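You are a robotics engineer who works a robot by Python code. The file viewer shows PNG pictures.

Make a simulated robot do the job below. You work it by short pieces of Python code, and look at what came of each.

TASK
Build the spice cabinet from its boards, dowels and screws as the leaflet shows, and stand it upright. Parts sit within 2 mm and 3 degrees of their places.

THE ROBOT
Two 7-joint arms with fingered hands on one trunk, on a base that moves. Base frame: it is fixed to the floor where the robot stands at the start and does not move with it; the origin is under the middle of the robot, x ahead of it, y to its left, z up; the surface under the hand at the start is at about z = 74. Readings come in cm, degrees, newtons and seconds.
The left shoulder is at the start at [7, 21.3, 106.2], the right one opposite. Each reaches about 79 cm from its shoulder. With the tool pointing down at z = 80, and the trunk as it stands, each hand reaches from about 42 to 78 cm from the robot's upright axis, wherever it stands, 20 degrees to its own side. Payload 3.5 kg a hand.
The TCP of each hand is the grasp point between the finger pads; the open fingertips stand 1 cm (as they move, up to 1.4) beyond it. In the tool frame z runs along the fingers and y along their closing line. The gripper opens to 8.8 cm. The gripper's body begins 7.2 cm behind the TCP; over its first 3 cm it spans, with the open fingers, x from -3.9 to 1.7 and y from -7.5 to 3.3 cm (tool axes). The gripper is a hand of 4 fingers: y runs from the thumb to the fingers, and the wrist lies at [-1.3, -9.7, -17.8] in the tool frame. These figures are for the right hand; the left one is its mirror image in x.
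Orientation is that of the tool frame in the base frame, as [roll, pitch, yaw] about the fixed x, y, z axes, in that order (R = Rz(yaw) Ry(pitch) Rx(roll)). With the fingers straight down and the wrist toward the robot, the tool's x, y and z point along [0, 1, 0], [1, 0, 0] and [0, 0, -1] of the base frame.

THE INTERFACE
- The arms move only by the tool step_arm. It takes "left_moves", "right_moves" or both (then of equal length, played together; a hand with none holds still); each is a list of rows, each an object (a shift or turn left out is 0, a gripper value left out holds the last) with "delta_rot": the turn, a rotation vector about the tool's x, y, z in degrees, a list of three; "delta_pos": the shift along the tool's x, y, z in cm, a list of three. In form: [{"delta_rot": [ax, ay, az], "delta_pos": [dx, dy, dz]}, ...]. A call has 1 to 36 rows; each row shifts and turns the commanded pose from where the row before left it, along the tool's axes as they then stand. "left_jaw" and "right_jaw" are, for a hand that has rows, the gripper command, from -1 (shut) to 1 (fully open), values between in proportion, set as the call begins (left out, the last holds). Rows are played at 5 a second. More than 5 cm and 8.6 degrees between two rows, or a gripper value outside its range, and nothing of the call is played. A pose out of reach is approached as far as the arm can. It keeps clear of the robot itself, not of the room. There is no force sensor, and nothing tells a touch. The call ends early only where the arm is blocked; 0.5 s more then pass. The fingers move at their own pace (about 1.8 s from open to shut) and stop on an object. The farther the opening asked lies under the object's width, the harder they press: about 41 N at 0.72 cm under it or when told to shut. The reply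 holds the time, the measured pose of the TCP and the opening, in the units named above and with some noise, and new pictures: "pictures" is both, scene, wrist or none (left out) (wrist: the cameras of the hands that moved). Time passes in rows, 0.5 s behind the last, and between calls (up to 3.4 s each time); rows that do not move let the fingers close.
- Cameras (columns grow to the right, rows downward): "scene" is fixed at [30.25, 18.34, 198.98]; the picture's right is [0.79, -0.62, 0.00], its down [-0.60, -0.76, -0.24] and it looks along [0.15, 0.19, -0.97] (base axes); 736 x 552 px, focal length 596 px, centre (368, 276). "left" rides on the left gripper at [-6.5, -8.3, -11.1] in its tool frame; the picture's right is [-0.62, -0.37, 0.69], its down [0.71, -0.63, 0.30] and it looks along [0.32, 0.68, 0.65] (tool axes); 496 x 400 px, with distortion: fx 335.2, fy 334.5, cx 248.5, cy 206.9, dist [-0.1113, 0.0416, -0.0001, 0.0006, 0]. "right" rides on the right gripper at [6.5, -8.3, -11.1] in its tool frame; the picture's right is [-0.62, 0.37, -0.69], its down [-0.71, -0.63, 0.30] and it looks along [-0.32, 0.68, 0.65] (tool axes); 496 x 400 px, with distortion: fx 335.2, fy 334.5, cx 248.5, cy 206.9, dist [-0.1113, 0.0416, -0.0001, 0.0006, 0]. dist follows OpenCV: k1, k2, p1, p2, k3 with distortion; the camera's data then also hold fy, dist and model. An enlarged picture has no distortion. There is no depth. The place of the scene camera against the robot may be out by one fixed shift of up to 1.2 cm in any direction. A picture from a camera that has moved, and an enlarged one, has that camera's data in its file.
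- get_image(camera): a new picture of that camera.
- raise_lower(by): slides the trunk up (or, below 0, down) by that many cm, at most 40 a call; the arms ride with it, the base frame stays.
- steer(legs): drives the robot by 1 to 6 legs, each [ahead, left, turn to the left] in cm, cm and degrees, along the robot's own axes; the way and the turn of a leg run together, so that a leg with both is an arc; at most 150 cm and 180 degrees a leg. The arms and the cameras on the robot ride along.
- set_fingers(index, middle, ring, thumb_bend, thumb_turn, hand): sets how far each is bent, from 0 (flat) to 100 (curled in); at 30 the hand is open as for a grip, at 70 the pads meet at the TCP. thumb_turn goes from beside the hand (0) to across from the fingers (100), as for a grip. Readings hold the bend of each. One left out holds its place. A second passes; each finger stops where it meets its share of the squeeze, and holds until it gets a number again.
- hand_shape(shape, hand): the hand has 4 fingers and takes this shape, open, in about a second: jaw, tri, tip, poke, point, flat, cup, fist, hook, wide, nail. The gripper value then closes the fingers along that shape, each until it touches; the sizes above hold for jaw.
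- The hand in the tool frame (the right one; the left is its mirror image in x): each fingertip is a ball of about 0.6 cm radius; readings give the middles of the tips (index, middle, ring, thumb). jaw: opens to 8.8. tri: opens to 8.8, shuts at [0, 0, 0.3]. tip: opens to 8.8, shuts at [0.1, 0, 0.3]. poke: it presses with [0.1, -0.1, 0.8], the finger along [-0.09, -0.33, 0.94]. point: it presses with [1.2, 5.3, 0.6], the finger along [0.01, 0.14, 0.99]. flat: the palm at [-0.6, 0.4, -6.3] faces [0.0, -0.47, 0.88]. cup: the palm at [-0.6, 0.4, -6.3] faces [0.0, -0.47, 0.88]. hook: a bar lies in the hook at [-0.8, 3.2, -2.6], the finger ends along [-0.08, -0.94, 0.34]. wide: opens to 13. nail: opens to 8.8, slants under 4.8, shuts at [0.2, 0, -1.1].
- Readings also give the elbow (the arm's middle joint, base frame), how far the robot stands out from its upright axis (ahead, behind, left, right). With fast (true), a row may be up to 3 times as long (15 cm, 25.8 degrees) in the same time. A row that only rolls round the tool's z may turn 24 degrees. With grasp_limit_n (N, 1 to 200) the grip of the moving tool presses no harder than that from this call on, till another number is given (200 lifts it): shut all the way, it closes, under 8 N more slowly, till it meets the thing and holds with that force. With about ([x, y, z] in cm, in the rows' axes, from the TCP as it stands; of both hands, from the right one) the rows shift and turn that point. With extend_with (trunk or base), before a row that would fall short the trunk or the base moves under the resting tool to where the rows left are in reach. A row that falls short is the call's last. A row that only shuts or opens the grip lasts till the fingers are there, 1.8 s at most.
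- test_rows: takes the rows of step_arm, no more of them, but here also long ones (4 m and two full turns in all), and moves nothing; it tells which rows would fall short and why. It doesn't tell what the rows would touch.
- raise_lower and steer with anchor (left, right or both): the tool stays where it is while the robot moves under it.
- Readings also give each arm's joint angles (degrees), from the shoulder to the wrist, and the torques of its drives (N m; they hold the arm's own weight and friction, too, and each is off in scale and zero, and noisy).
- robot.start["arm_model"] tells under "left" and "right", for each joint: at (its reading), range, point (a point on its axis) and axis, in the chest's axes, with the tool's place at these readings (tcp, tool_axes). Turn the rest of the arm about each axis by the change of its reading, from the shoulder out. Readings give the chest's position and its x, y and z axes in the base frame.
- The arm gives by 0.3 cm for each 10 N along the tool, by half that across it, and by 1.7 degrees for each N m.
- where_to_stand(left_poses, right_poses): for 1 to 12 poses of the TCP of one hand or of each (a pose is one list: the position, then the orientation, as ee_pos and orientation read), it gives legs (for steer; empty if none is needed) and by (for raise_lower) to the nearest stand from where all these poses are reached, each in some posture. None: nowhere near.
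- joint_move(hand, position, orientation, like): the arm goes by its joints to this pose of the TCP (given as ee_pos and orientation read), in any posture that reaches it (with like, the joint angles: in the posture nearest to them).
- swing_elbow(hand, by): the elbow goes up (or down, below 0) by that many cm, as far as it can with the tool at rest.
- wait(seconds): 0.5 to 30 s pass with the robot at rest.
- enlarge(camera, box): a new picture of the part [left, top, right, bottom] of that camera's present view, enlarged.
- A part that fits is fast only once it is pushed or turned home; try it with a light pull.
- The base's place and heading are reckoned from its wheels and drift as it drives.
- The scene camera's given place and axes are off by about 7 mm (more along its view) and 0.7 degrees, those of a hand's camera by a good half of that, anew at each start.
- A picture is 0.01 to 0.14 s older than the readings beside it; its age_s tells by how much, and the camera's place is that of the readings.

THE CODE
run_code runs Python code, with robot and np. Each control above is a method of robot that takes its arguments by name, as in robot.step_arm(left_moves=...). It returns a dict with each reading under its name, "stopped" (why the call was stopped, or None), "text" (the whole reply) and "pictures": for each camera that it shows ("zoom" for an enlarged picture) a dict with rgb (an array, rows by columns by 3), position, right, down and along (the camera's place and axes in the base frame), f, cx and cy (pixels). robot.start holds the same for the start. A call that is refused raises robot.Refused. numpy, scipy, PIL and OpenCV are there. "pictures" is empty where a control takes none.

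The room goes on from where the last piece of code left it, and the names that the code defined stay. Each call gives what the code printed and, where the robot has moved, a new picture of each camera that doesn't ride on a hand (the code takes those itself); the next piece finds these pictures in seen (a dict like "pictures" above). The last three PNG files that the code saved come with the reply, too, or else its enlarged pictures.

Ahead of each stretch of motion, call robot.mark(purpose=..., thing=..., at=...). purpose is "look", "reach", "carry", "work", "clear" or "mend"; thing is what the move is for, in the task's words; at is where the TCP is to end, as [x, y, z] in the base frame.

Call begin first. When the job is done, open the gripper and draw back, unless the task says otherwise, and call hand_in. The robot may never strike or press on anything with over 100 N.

Request:
begin()

```text
The code runs in /workdir/runs/start0.
time_s: 0.0
left_ee_pos: [35.55, 43.79, 104.37]
left_orientation: [-179.9, 0.0, 90.0]
left_opening: 8.76
left_shape: jaw
left_bend: [30.0, 30.0, 30.0, 30.0, 97.0]
left_fingertips: [[-0.5, 4.94, 0.17], [0.9, 4.99, 0.4], [2.28, 5.06, 0.01], [-0.03, -4.99, 0.08]]
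left_joint angles: [167.1, -1.0, -70.8, 118.7, -54.4, -26.6, -29.4]
left_joint torques: [5.48, -5.02, -1.35, -4.86, -0.42, 0.39, 0.03]
left_elbow: [14.74, 23.55, 134.8]
right_ee_pos: [46.27, 7.38, 115.04]
right_orientation: [180.0, 0.1, 90.0]
right_opening: 8.76
right_shape: jaw
right_bend: [30.0, 30.0, 30.0, 30.0, 97.0]
right_fingertips: [[0.53, 4.86, 0.2], [-0.85, 5.0, 0.25], [-2.34, 5.03, -0.06], [0.02, -4.97, 0.11]]
right_joint angles: [160.7, -11.9, 59.7, 72.7, 63.2, -42.2, -4.2]
right_joint torques: [6.25, 7.0, 0.91, -6.43, -0.01, 0.61, 0.01]
right_elbow: [17.58, -12.82, 132.33]
trunk travel left (down, up): [-62.5, 21.5]
robot x, y, heading: [-0.21, -0.17, -0.2]
stands out: [52.7, 26.5, 49.9, 27.4]
chest position: [0.32, 0.14, 106.1]
chest axes: [[1.0, 0.0, -0.002], [0.0, 1.0, -0.0015], [0.002, 0.0015, 1.0]]
at 0 s; pictures: scene
```

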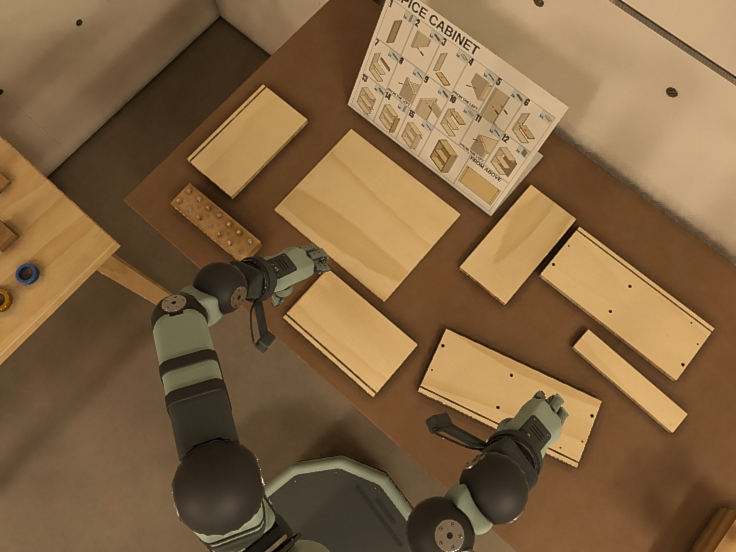

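```python
from PIL import Image
print(robot.start.keys())
print({k:v for k,v in robot.start['pictures']['scene'].items() if k!='rgb'})
def save(img,name):
    Image.fromarray(img).save(name)
r=robot.enlarge(camera='scene',box=[340,0,580,220])
print({k:v for k,v in r['pictures']['zoom'].items() if k!='rgb'}, r['pictures']['zoom']['rgb'].shape)
save(r['pictures']['zoom']['rgb'],'leaf.png')
print(robot.start['arm_model'])
```

```text
dict_keys(['stopped', 'text', 'time_s', 'left_ee_pos', 'left_orientation', 'left_opening', 'left_shape', 'left_bend', 'left_fingertips', 'left_joint angles', 'left_joint torques', 'left_elbow', 'right_ee_pos', 'right_orientation', 'right_opening', 'right_shape', 'right_bend', 'right_fingertips', 'right_joint angles', 'right_joint torques', 'right_elbow', 'trunk travel left (down, up)', 'robot x, y, heading', 'stands out', 'chest position', 'chest axes', 'pictures', 'arm_model'])
{'position': array([ 30.25,  18.34, 198.98]), 'right': array([ 0.7855, -0.6188,  0.    ]), 'down': array([-0.6008, -0.7626, -0.2396]), 'along': array([ 0.1483,  0.1882, -0.9709]), 'f': 596.5, 'cx': 368.0, 'cy': 276.0, 'age_s': 0.095}
{'position': array([ 30.25,  18.34, 198.98]), 'right': array([ 0.7855, -0.6188,  0.    ]), 'down': array([-0.6008, -0.7626, -0.2396]), 'along': array([ 0.1483,  0.1882, -0.9709]), 'f': 1496.7, 'cx': 137.2, 'cy': 692.5, 'age_s': 0.095} (552, 736, 3)
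{'left': {'at': [167.08, -1.03, -70.8, 118.72, -54.38, -26.61, -29.37], 'range': [[-66.0, 170.0], [-23.0, 147.0], [-147.0, 147.0], [2.0, 144.0], [-84.0, 84.0], [-115.0, 115.0], [-172.0, 172.0]], 'point': [[6.79, 14.38, 0.05], [6.79, 21.12, 0.06], [8.75, 20.95, 8.69], [14.26, 23.28, 28.67], [19.22, 43.1, 19.62], [25.38, 44.7, 16.18], [28.7, 44.71, 11.8]], 'axis': [[0.0, -1.0, -0.0015], [-0.9751, -0.0003, 0.2216], [-0.2215, 0.0195, -0.975], [-0.9196, 0.3285, 0.2155], [0.3502, 0.4367, 0.8287], [0.3908, -0.8721, 0.2944], [-0.6042, -0.0017, 0.7968]], 'slides': [False, False, False, False, False, False, False], 'tcp': [35.12, 43.48, -1.58], 'tool_axes': [[0.0, 1.0, 0.0022], [1.0, 0.0, 0.003], [0.003, 0.0022, -1.0]]}, 'right': {'at': [160.7, -11.88, 59.68, 72.66, 63.18, -42.22, -4.25], 'range': [[-66.0, 170.0], [-23.0, 147.0], [-147.0, 147.0], [2.0, 144.0], [-84.0, 84.0], [-115.0, 115.0], [-172.0, 172.0]], 'point': [[6.79, -14.7, 0.01], [6.79, -21.45, 0.0], [9.63, -19.64, 8.18], [17.48, -12.98, 26.32], [28.99, 6.09, 28.23], [36.08, 5.73, 26.9], [39.41, 5.74, 22.51]], 'axis': [[0.0, -1.0, -0.0015], [0.9445, 0.0005, -0.3286], [0.3215, 0.2044, 0.9246], [-0.8494, 0.4937, 0.1862], [-0.1822, 0.0568, -0.9816], [-0.0587, -0.9972, -0.0468], [0.6044, 0.0018, -0.7967]], 'slides': [False, False, False, False, False, False, False], 'tcp': [45.83, 7.03, 9.15], 'tool_axes': [[-0.0003, 1.0, 0.002], [1.0, 0.0003, 0.0032], [0.0032, 0.002, -1.0]]}}
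at 0 s; pictures: leaf.png
```

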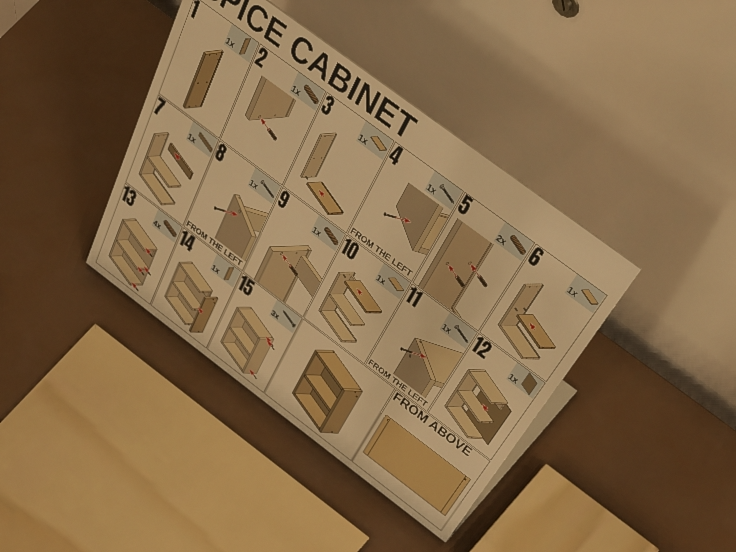

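```python
import cv2
def zoom(box,cam='scene'):
    return robot.enlarge(camera=cam,box=box)['pictures']['zoom']
S=robot.start['pictures']['scene']
def mosaic(x0,y0,x1,y1,cam='scene',base=None,k=6,n=1):
    base=base or S
    W,H=(736,552) if cam=='scene' else (496,400)
    tw,th=120,90
    out=np.zeros((int((y1-y0)*k),int((x1-x0)*k),3),np.float32);cnt=np.zeros(out.shape[:2],np.float32)
    for yy in np.arange(y0,y1,th-6):
        for xx in np.arange(x0,x1,tw-6):
            xa=min(xx,W-tw);ya=min(yy,H-th)
            for _ in range(n):
                z=zoom([int(xa),int(ya),int(xa+tw),int(ya+th)],cam)
                s=z['f']/base['f']
                # zoom px u -> base px
                a=k/s
                M=np.array([[a,0,(base['cx']-x0)*k-a*z['cx']],[0,a,(base['cy']-y0)*k-a*z['cy']]])
                w=cv2.warpAffine(z['rgb'].astype(np.float32),M,out.shape[1::-1],flags=cv2.INTER_LINEAR)
                m=cv2.warpAffine(np.ones(z['rgb'].shape[:2],np.float32),M,out.shape[1::-1])>0.999
                out[m]+=w[m];cnt[m]+=1
    return (out/np.maximum(cnt,1)[...,None]).astype(np.uint8)
leaf=mosaic(340,0,580,220,n=2)
save(leaf,'leafm.png')
k=6
def tob(u,v): return [(u/1496.7*596.5+368-137.2/1496.7*596.5-340)*k,((v-692.5)/1496.7*596.5+276)*k]
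src=np.float32([tob(86,262),tob(447,542),tob(641,270),tob(197,-42)])
dst=np.float32([[0,1400],[2000,1400],[2000,0],[0,0]])
Hm=cv2.getPerspectiveTransform(src,dst)
rect=cv2.warpPerspective(leaf,Hm,(2000,1400),flags=cv2.INTER_CUBIC)
save(rect,'rect.png')
```

```text
at 0 s; pictures: leafm.png, rect.png
```

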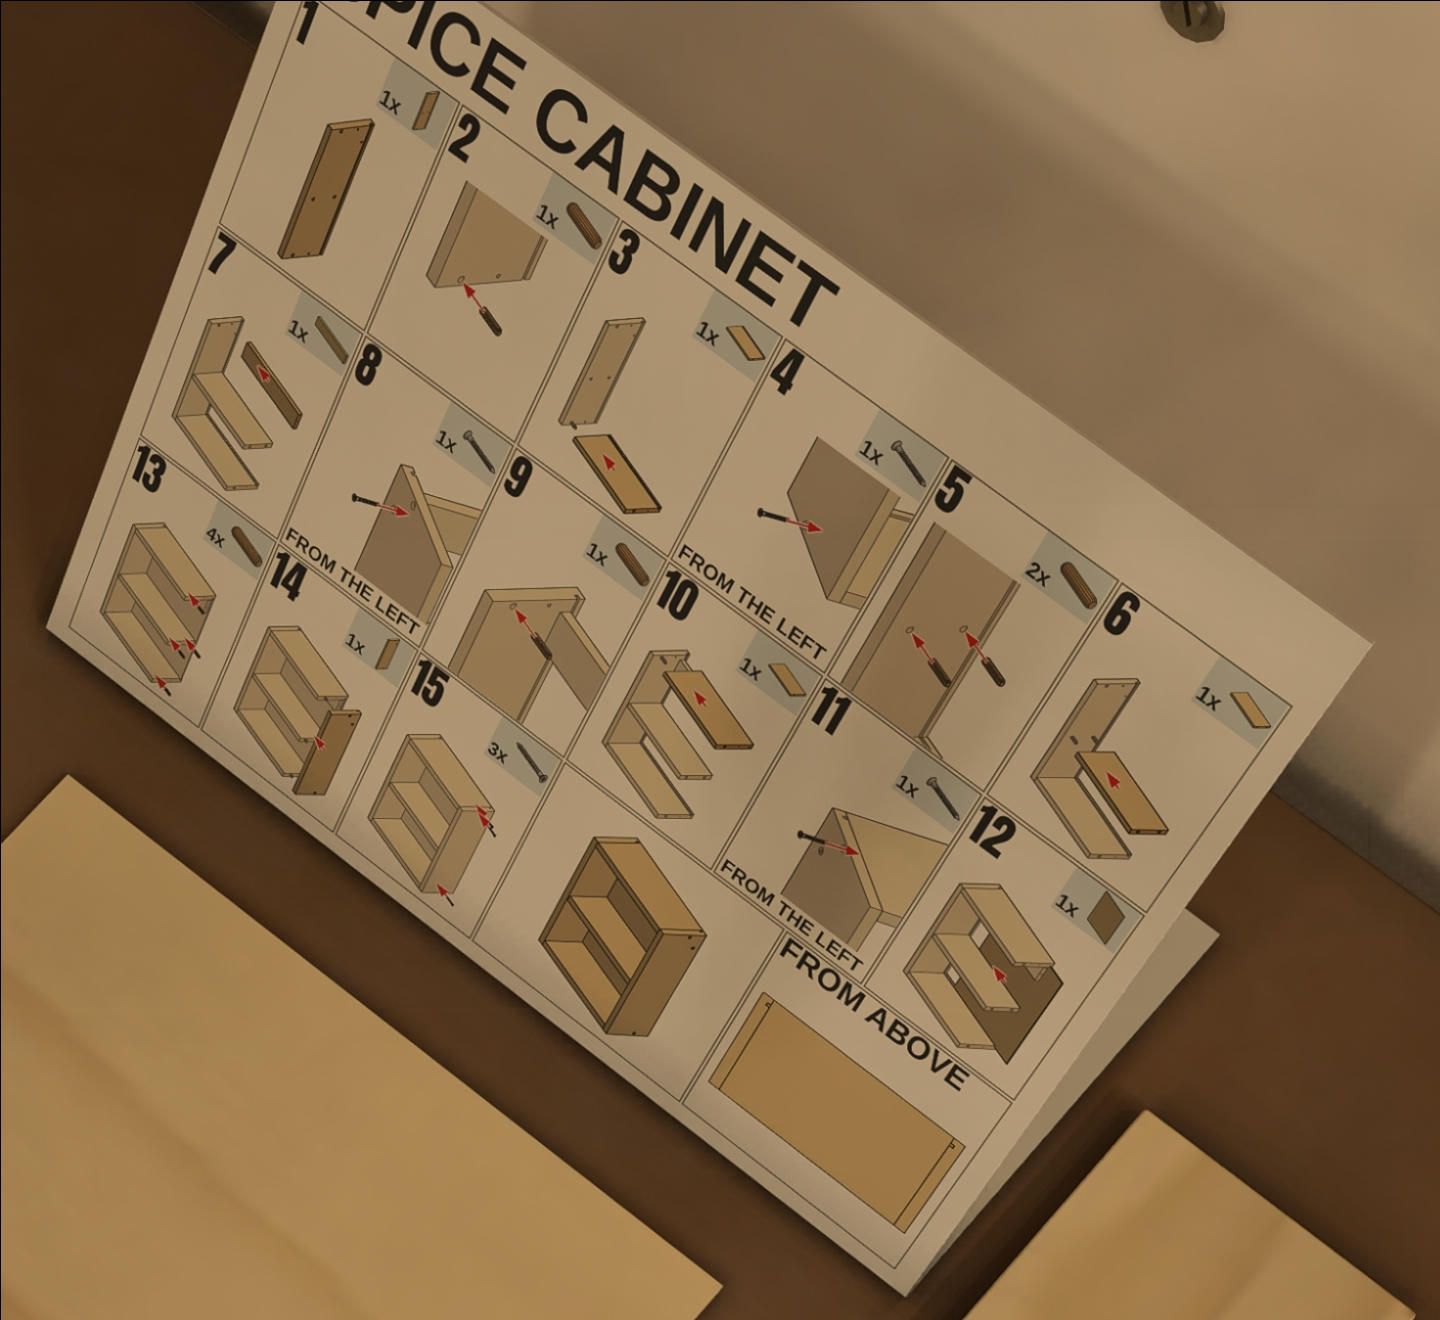

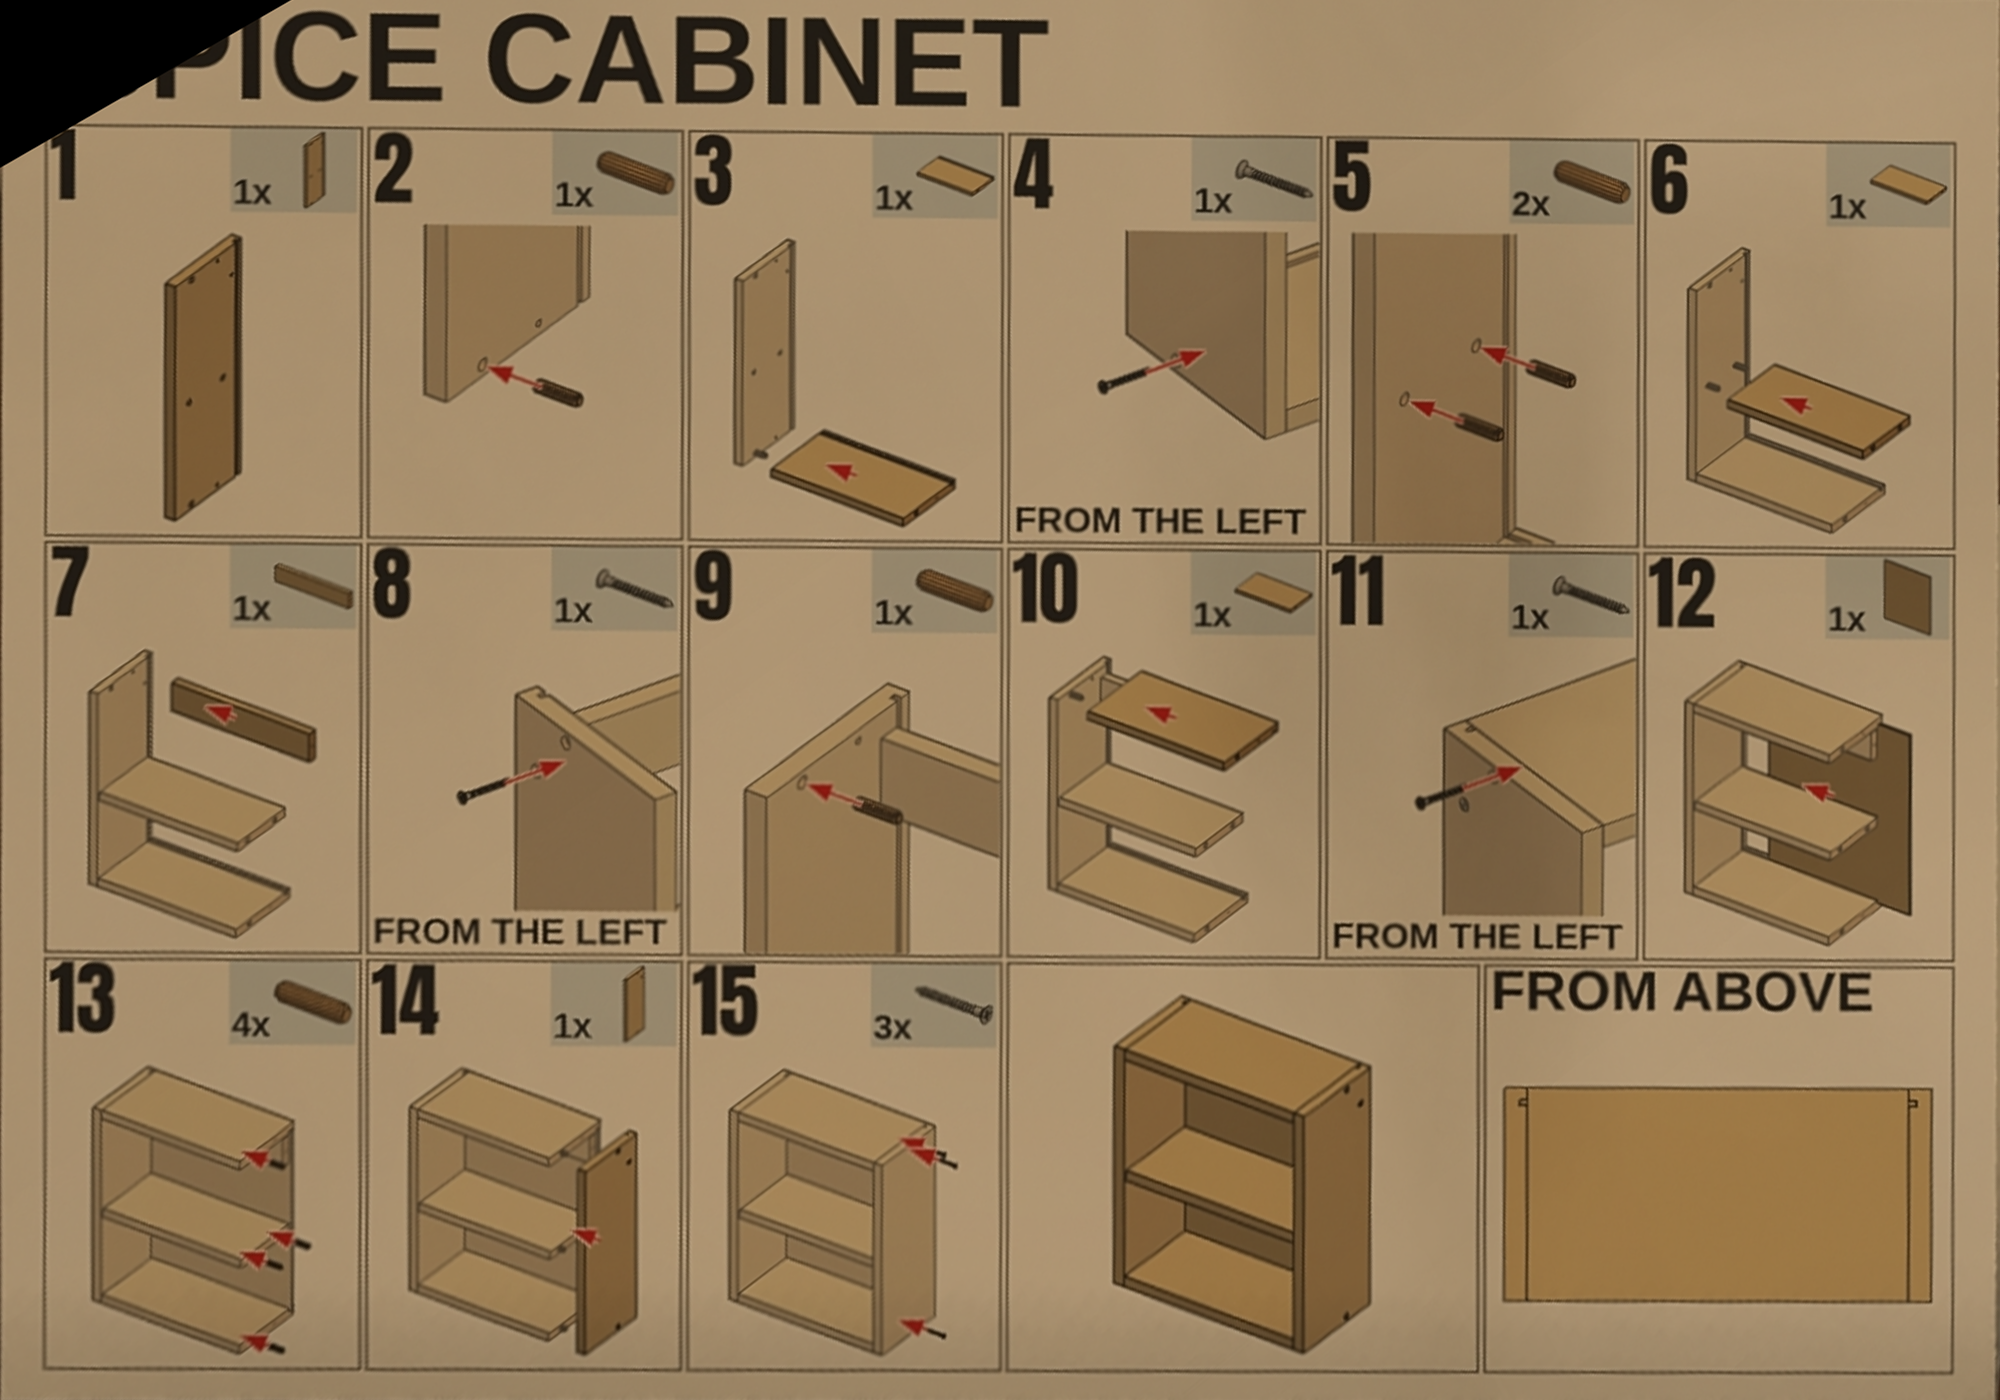

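```python
m1=mosaic(150,70,340,290,n=2);save(m1,'m1.png')
m2=mosaic(400,170,736,480,n=1,k=5);save(m2,'m2.png')
m3=mosaic(260,110,480,410,n=1,k=5);save(m3,'m3.png')
```

```text
at 0 s; pictures: m1.png, m2.png, m3.png
```

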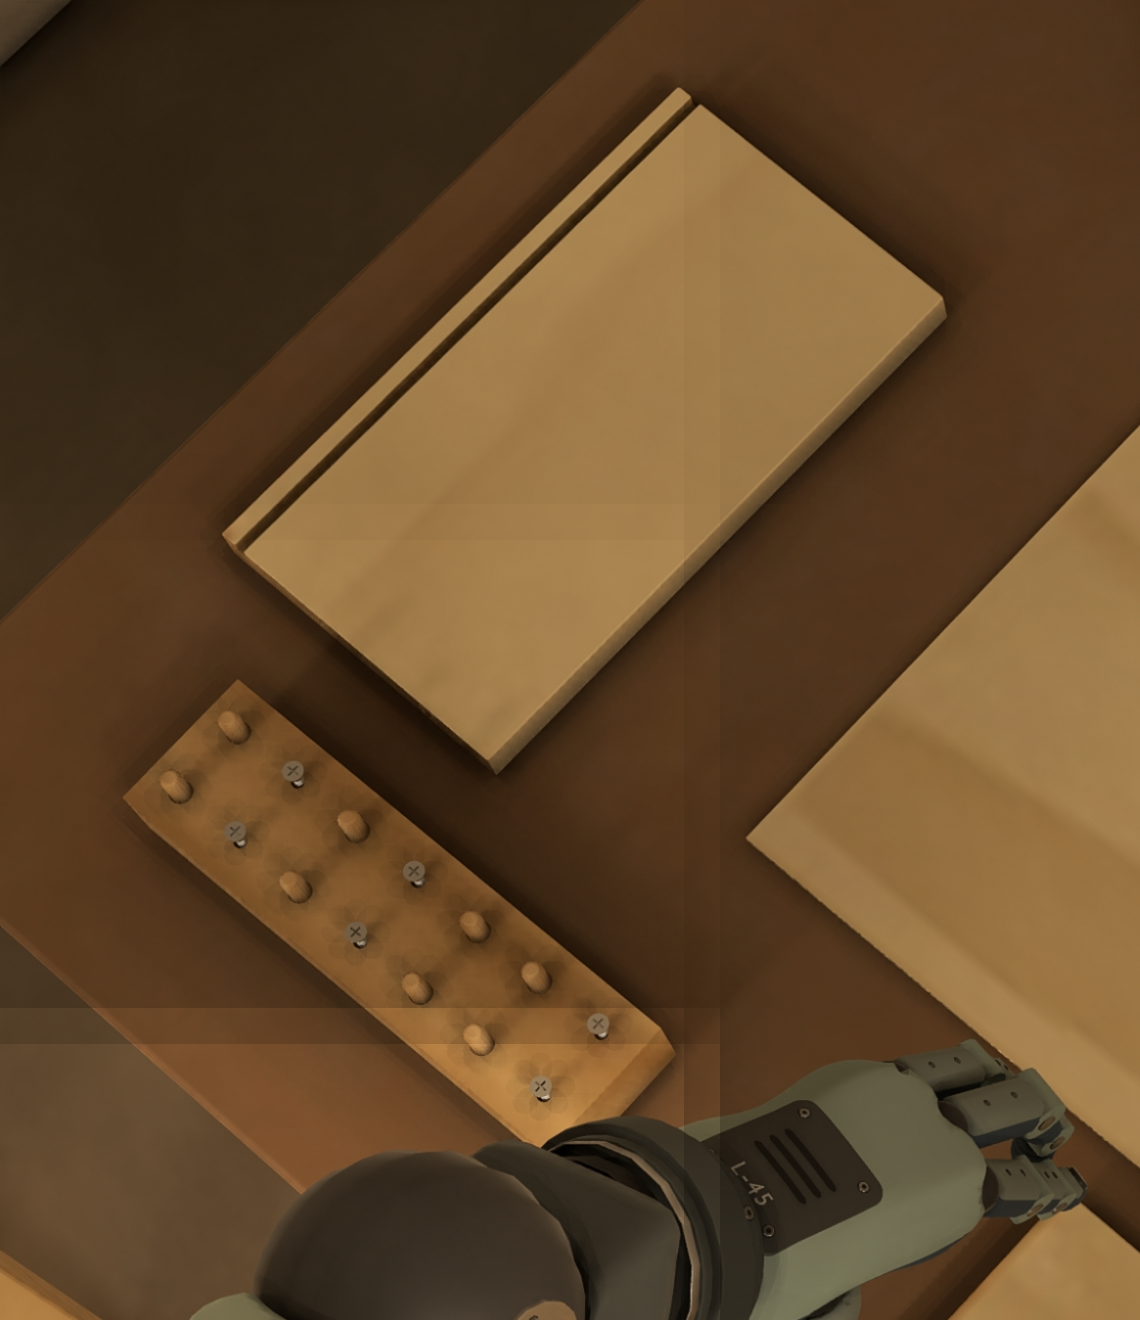

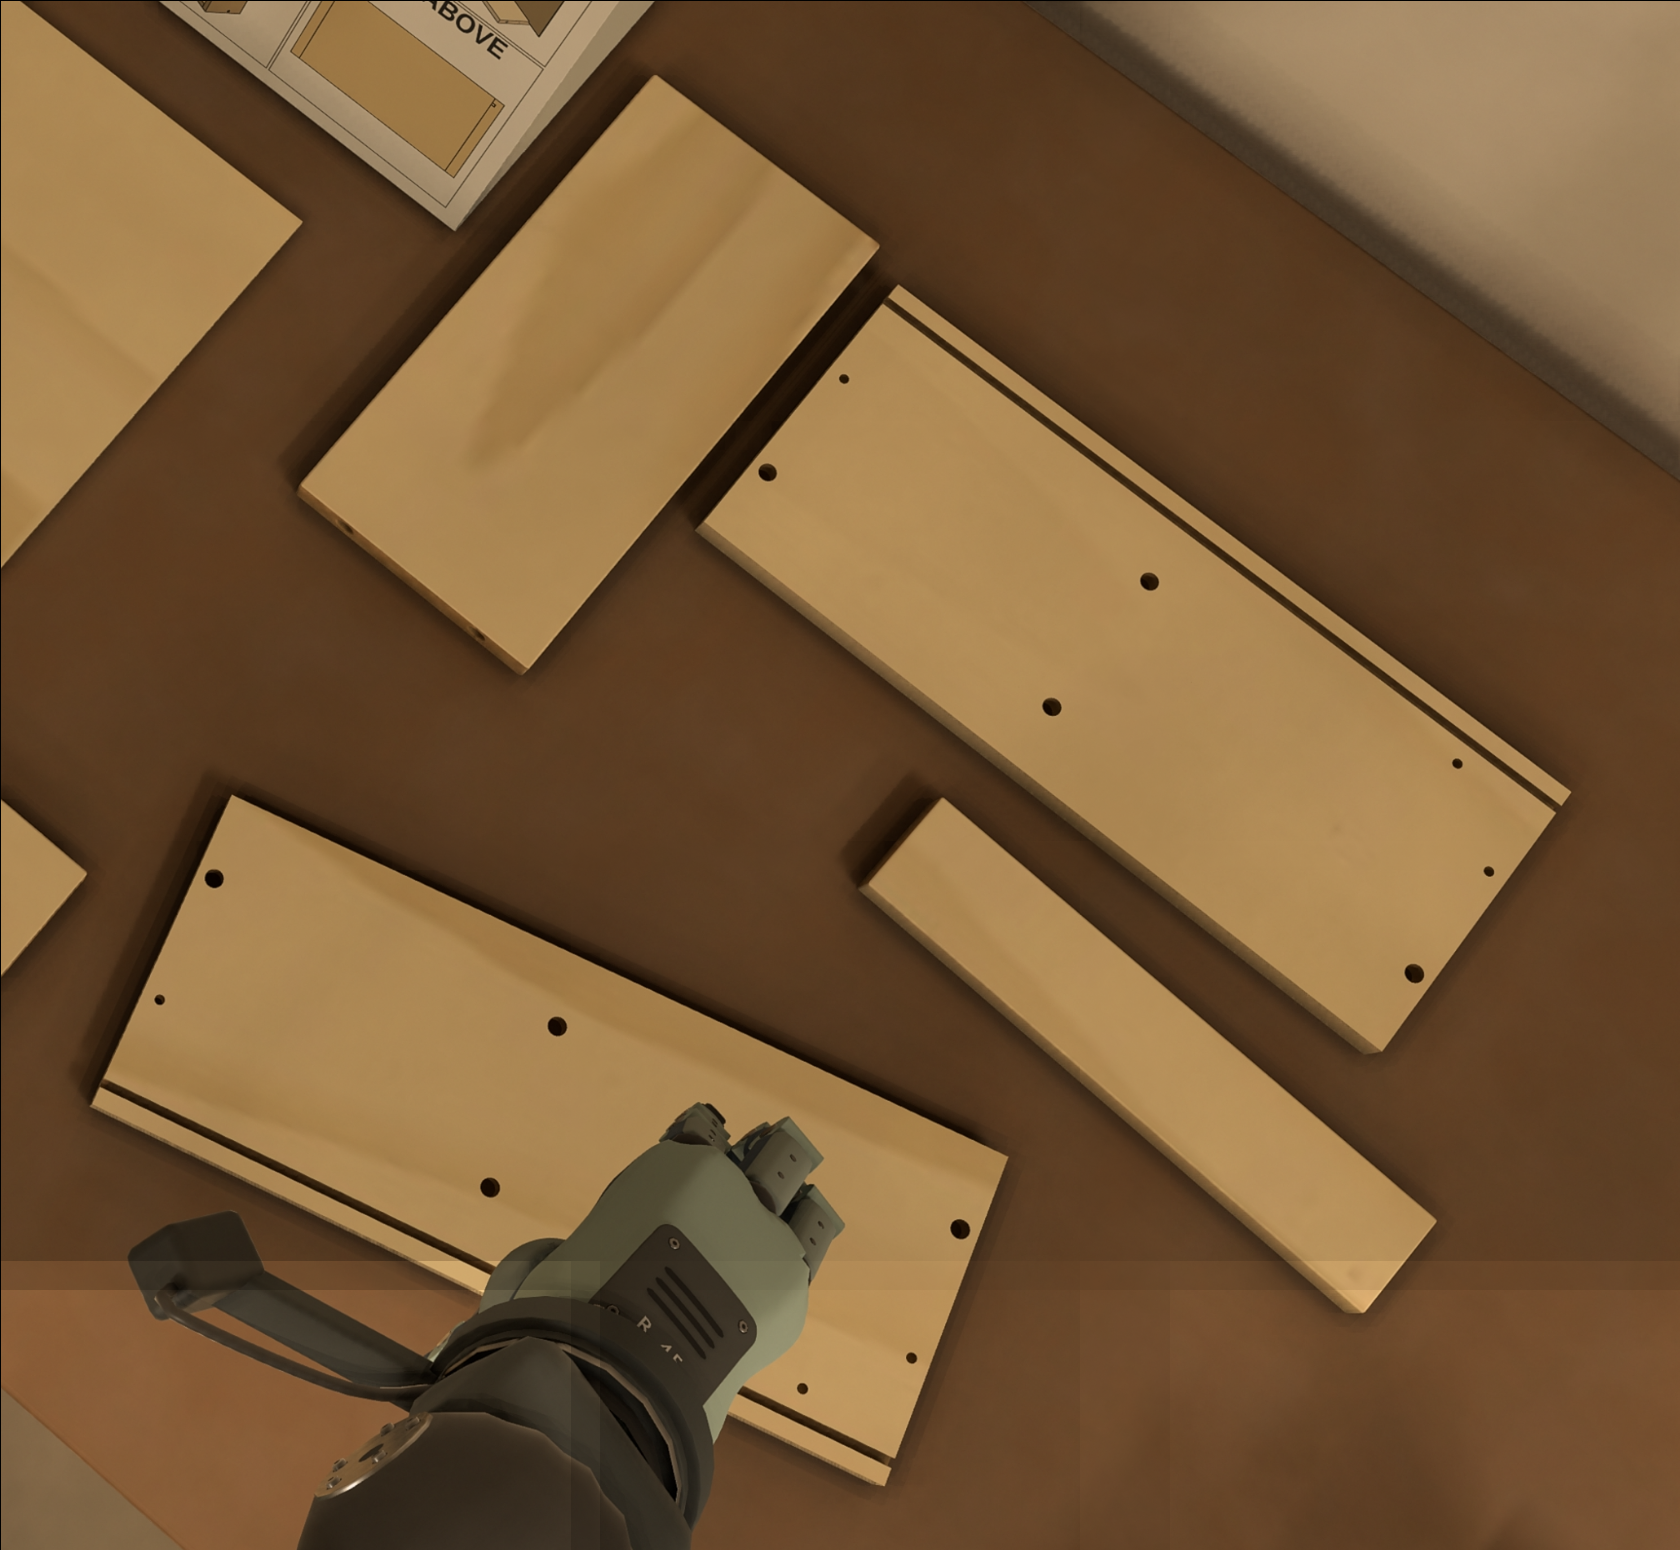

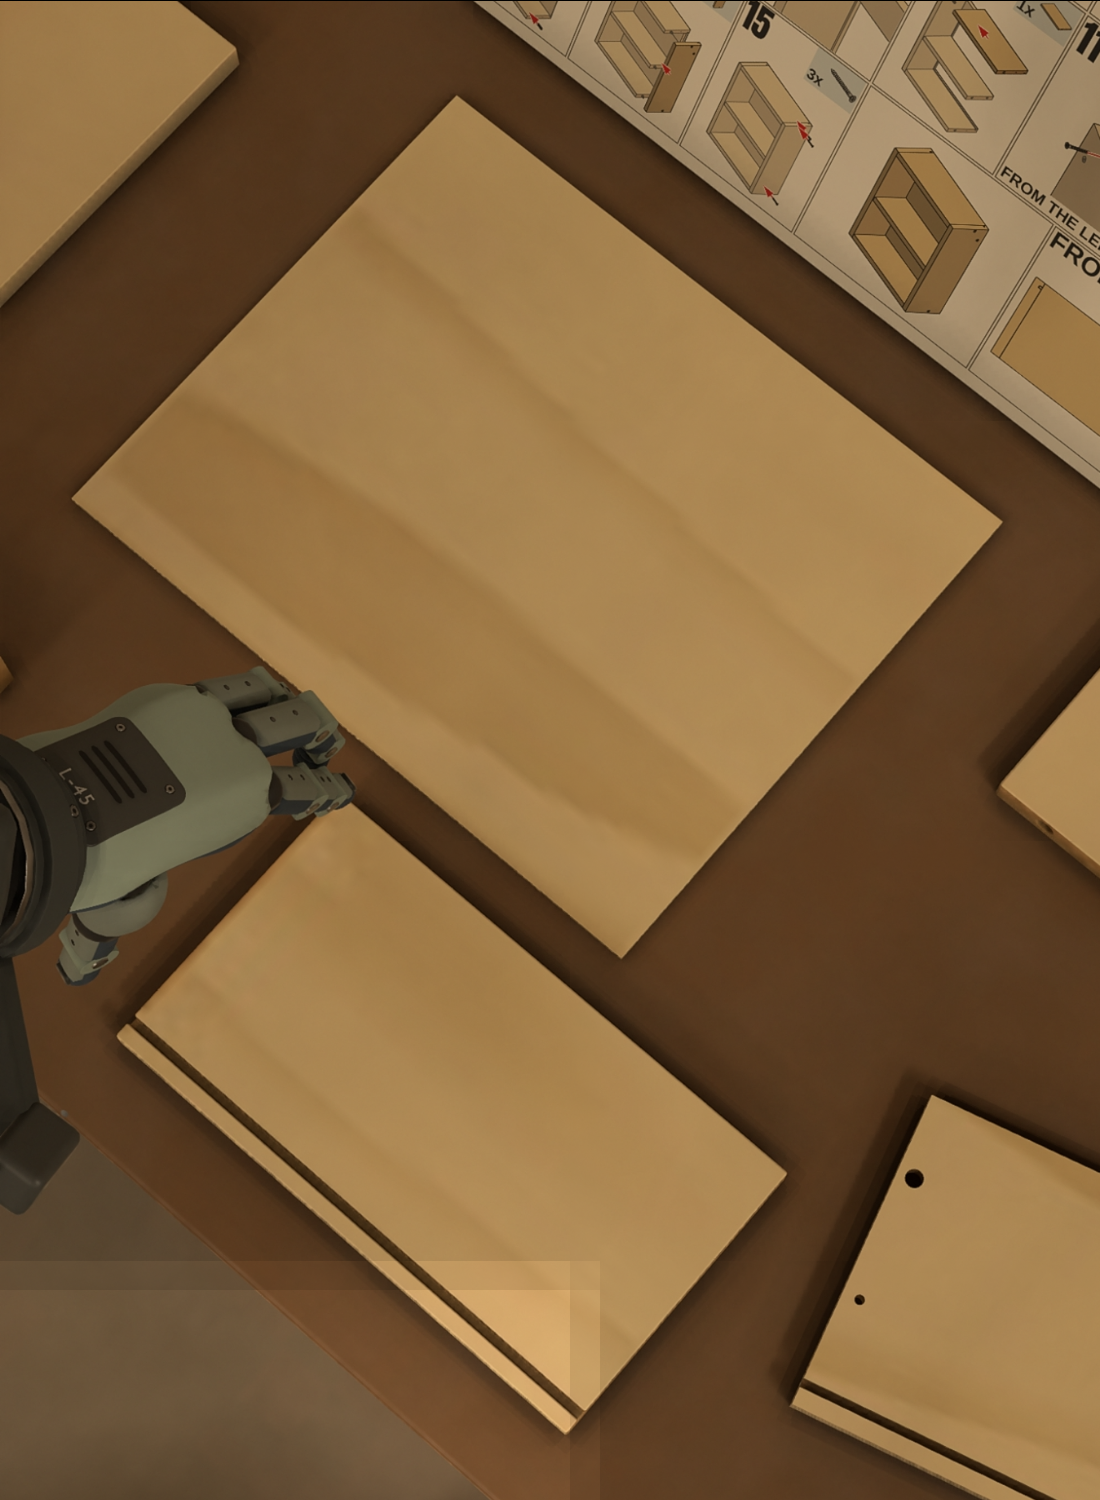

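```python
z=zoom([556,417,736,552]);save(z['rgb'],'a.png')
L=robot.get_image(camera='left');R=robot.get_image(camera='right')
print(L['text']);print({k:v for k,v in L['pictures']['left'].items() if k!='rgb'})
save(np.hstack([L['pictures']['left']['rgb'],R['pictures']['right']['rgb']]),'b.png')
z=zoom([0,130,240,380]);save(z['rgb'],'c.png')
```

```text
taken
{'position': array([ 27.17,  37.16, 115.51]), 'right': array([-0.368 , -0.6197, -0.6932]), 'down': array([-0.6301,  0.7145, -0.3041]), 'along': array([ 0.6837,  0.3249, -0.6535]), 'f': 335.2, 'cx': 248.5, 'cy': 206.9, 'fy': 334.5, 'dist': array([-1.113e-01,  4.160e-02, -1.000e-04,  6.000e-04,  0.000e+00]), 'model': 'radial', 'age_s': 0.099}
at 0 s; pictures: a.png, b.png, c.png
```

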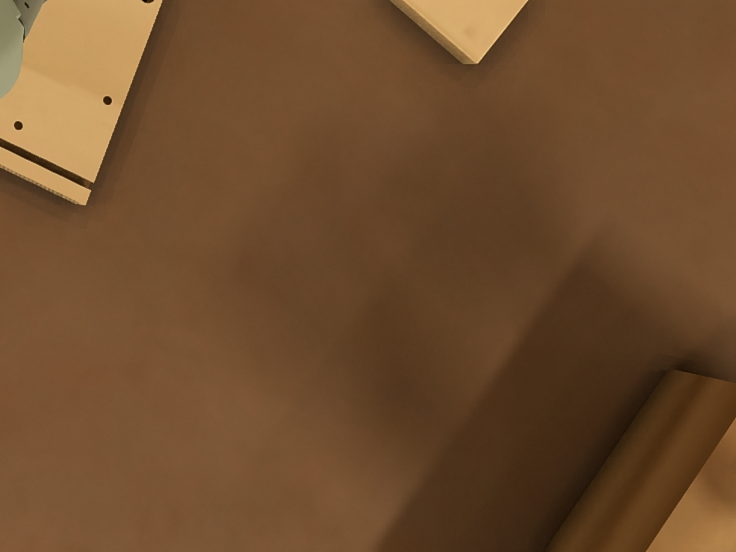

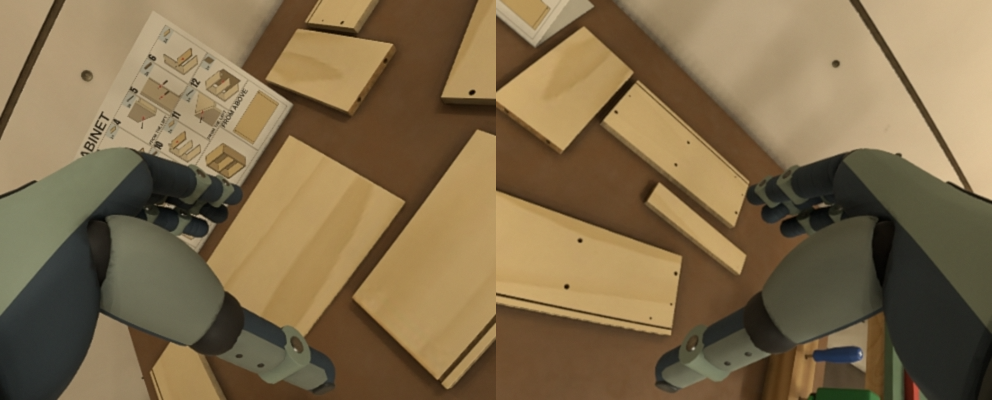

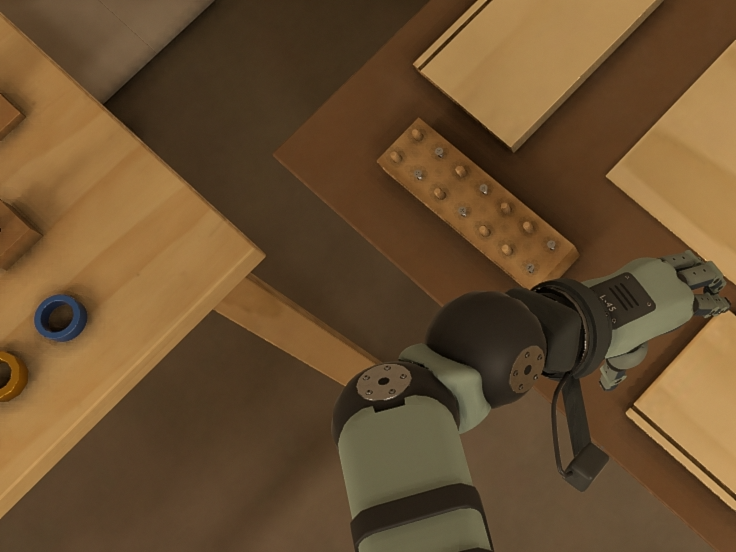

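```python
z=zoom([248,240,496,400],'right');save(z['rgb'],'a.png');print({k:v for k,v in z.items() if k!='rgb'}, z['rgb'].shape)
zsd=z
def ray(c,u,v):
    if 'dist' in c and c.get('dist') is not None:
        K=np.array([[c['f'],0,c['cx']],[0,c['fy'],c['cy']],[0,0,1]])
        p=cv2.undistortPoints(np.array([[[u,v]]],float),K,np.array(c['dist']))[0,0]
    else:
        p=[(u-c['cx'])/c['f'],(v-c['cy'])/c.get('fy',c['f'])]
    return np.array(c['along'])+p[0]*np.array(c['right'])+p[1]*np.array(c['down'])
def hit(c,u,v,z):
    d=ray(c,u,v);p=np.array(c['position']);return p+d*(z-p[2])/d[2]
def proj(c,P):
    P=np.atleast_2d(P)-np.array(c['position'])
    Q=np.stack([P@c['right'],P@c['down'],P@c['along']],1)
    if 'dist' in c:
        K=np.array([[c['f'],0,c['cx']],[0,c['fy'],c['cy']],[0,0,1]])
        return cv2.projectPoints(Q,np.zeros(3),np.zeros(3),K,np.array(c['dist']))[0][:,0]
    return np.stack([c['cx']+c['f']*Q[:,0]/Q[:,2],c['cy']+c.get('fy',c['f'])*Q[:,1]/Q[:,2]],1)
def ortho(c,x0,x1,y0,y1,z,s=10):
    # image: up = +x, left = +y
    xs=x1-(np.arange(int((x1-x0)*s))+.5)/s; ys=y1-(np.arange(int((y1-y0)*s))+.5)/s
    X,Y=np.meshgrid(xs,ys,indexing='ij')
    uv=proj(c,np.stack([X.ravel(),Y.ravel(),np.full(X.size,z)],1)).astype(np.float32).reshape(X.shape+(2,))
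    im=cv2.remap(c['rgb'],uv[...,0],uv[...,1],cv2.INTER_LINEAR)
    return im
def grid(im,x0,x1,y0,y1,s,step=10):
    im=im.copy()
    for x in np.arange(np.ceil(x0/step)*step,x1,step):
        v=int((x1-x)*s);cv2.line(im,(0,v),(im.shape[1],v),(0,255,255),1);cv2.putText(im,'%g'%x,(2,v-2),0,.5,(255,255,255),1)
    for y in np.arange(np.ceil(y0/step)*step,y1,step):
        u=int((y1-y)*s);cv2.line(im,(u,0),(u,im.shape[0]),(0,255,255),1);cv2.putText(im,'%g'%y,(u+2,12),0,.5,(255,255,255),1)
    return im
big=mosaic(0,0,736,552,k=4)
SB=dict(S);SB['rgb']=big;SB['f']=S['f']*4;SB['cx']=S['cx']*4;SB['cy']=S['cy']*4
save(grid(ortho(SB,-10,110,-70,110,75.2,10),-10,110,-70,110,10),'b.png')
```

```text
{'position': array([ 37.96,  13.79, 126.12]), 'right': array([ 0.3688, -0.6186,  0.6937]), 'down': array([-0.6309, -0.7147, -0.3019]), 'along': array([ 0.6826, -0.3264, -0.6539]), 'f': 624.1, 'cx': 1.1, 'cy': -24.3, 'age_s': 0.086} (394, 496, 3)
at 0 s; pictures: a.png, b.png
```

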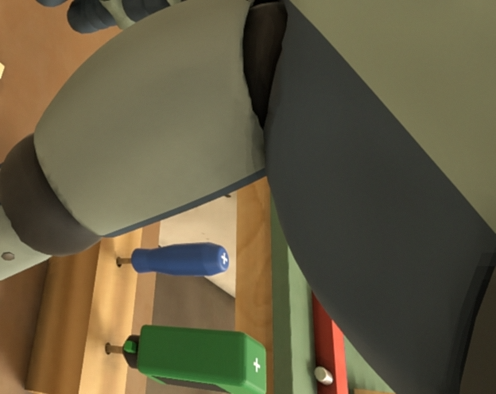

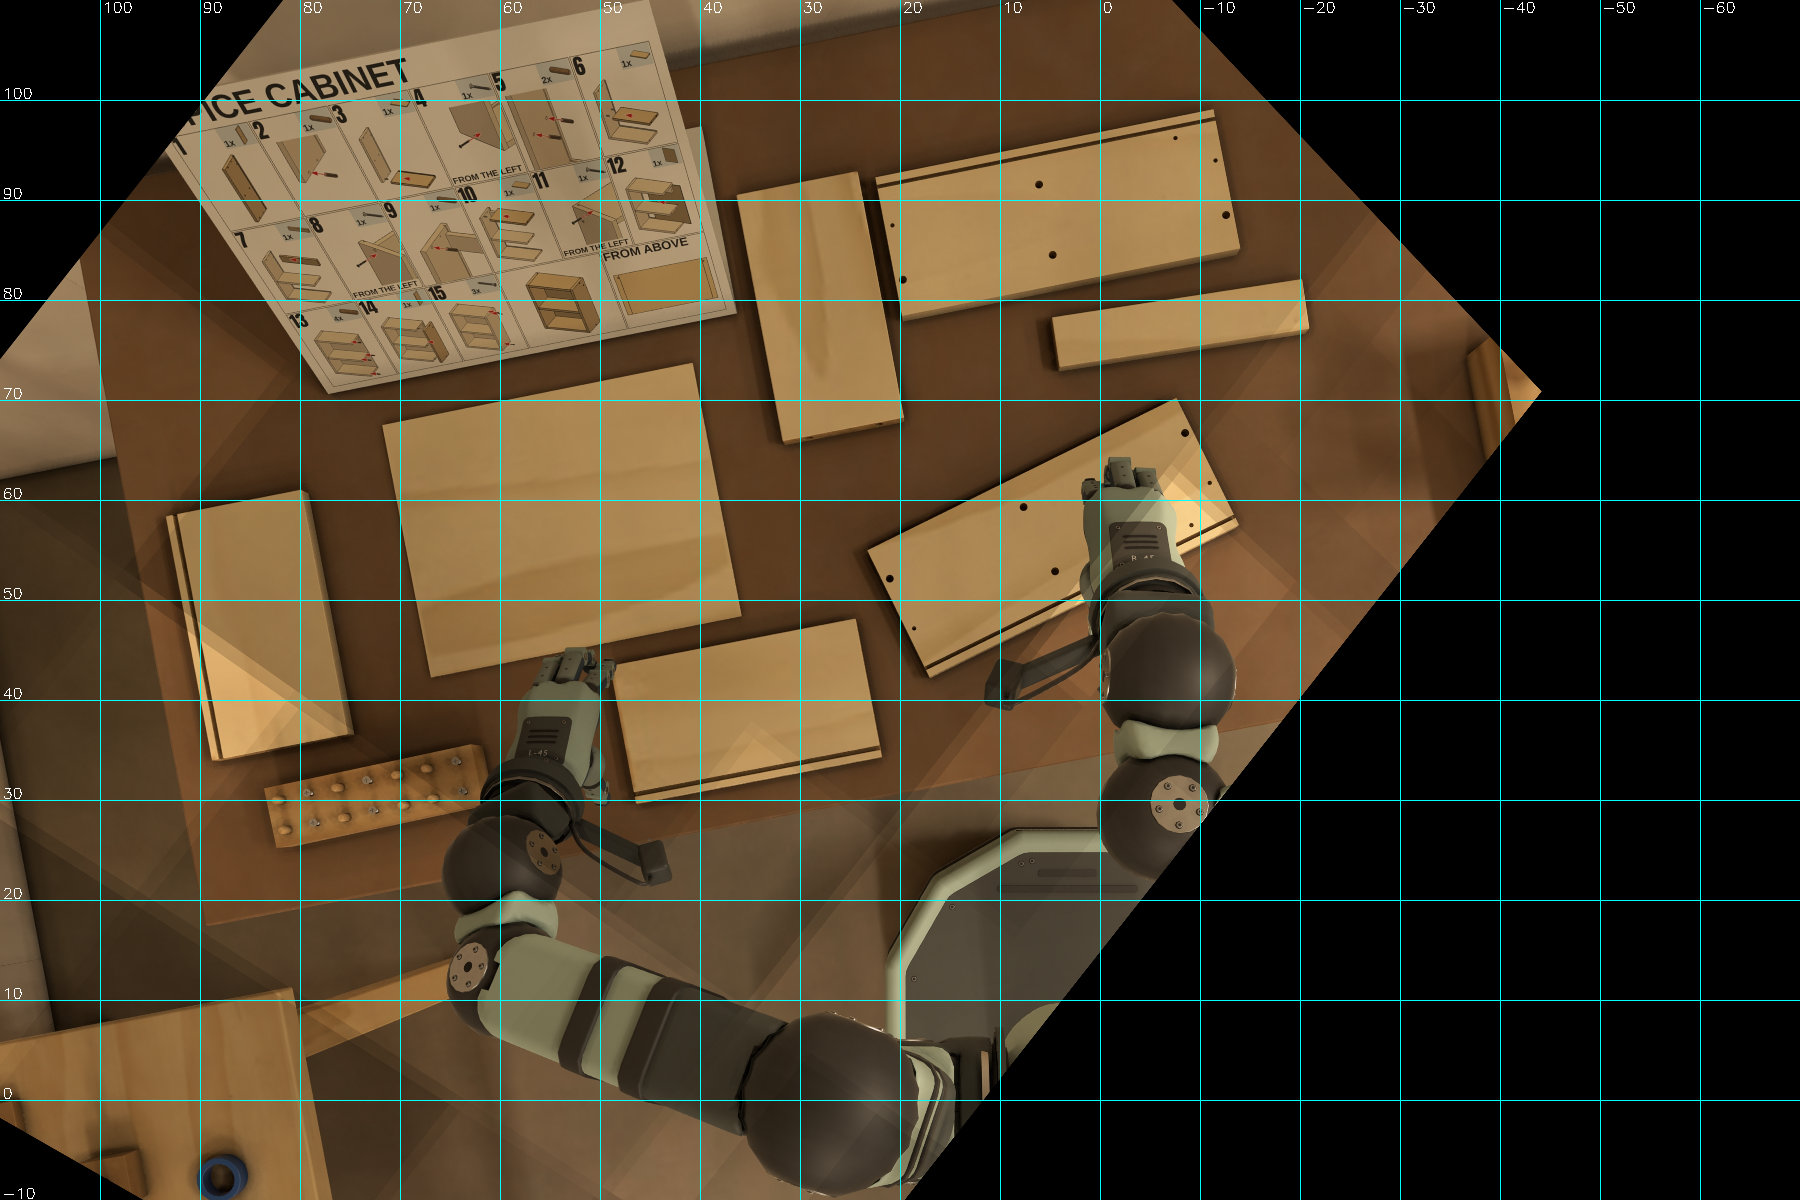

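```python
import time
print([m for m in dir(robot) if not m.startswith('_')])
def mosaic_h(cam,box,k=3,tile=(124,100)):
    x0,y0,x1,y1=box
    out=None
    zs=[]
    for yy in np.arange(y0,y1,tile[1]-8):
        for xx in np.arange(x0,x1,tile[0]-8):
            xa=min(xx,496-tile[0]);ya=min(yy,400-tile[1])
            zs.append(zoom([int(xa),int(ya),int(xa+tile[0]),int(ya+tile[1])],cam))
    f=335.2*k
    lo=np.min([[-z['cx']/z['f'],-z['cy']/z['f']] for z in zs],0);hi=np.max([[(z['rgb'].shape[1]-z['cx'])/z['f'],(z['rgb'].shape[0]-z['cy'])/z['f']] for z in zs],0)
    W,H=((hi-lo)*f).astype(int);cx,cy=-lo*f
    out=np.zeros((H,W,3),np.float32);cnt=np.zeros((H,W),np.float32)
    for z in zs:
        a=f/z['f'];M=np.array([[a,0,cx-a*z['cx']],[0,a,cy-a*z['cy']]])
        w=cv2.warpAffine(z['rgb'].astype(np.float32),M,(W,H));m=cv2.warpAffine(np.ones(z['rgb'].shape[:2],np.float32),M,(W,H))>0.999
        out[m]+=w[m];cnt[m]+=1
    c={kk:np.mean([z[kk] for z in zs],0) for kk in ('position','right','down','along')}
    c.update(f=f,cx=cx,cy=cy,rgb=(out/np.maximum(cnt,1)[...,None]).astype(np.uint8))
    return c
t=time.time()
ML0=mosaic_h('left',[0,0,496,400]);save(ML0['rgb'],'a.png')
MR0=mosaic_h('right',[0,0,496,400]);save(MR0['rgb'],'b.png')
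print(time.time()-t)
for i in range(5):
    z=zoom([100,100,200,200],'right');print(z['position'],z['along'])
```

```text
['Refused', 'start']
41.70900917053223
[ 37.96  13.79 126.12] [ 0.6826 -0.3264 -0.6539]
[ 37.96  13.79 126.12] [ 0.6826 -0.3264 -0.6539]
[ 37.96  13.79 126.12] [ 0.6826 -0.3264 -0.6539]
[ 37.96  13.79 126.12] [ 0.6826 -0.3264 -0.6539]
[ 37.96  13.79 126.12] [ 0.6826 -0.3264 -0.6539]
at 0 s; pictures: a.png, b.png
```

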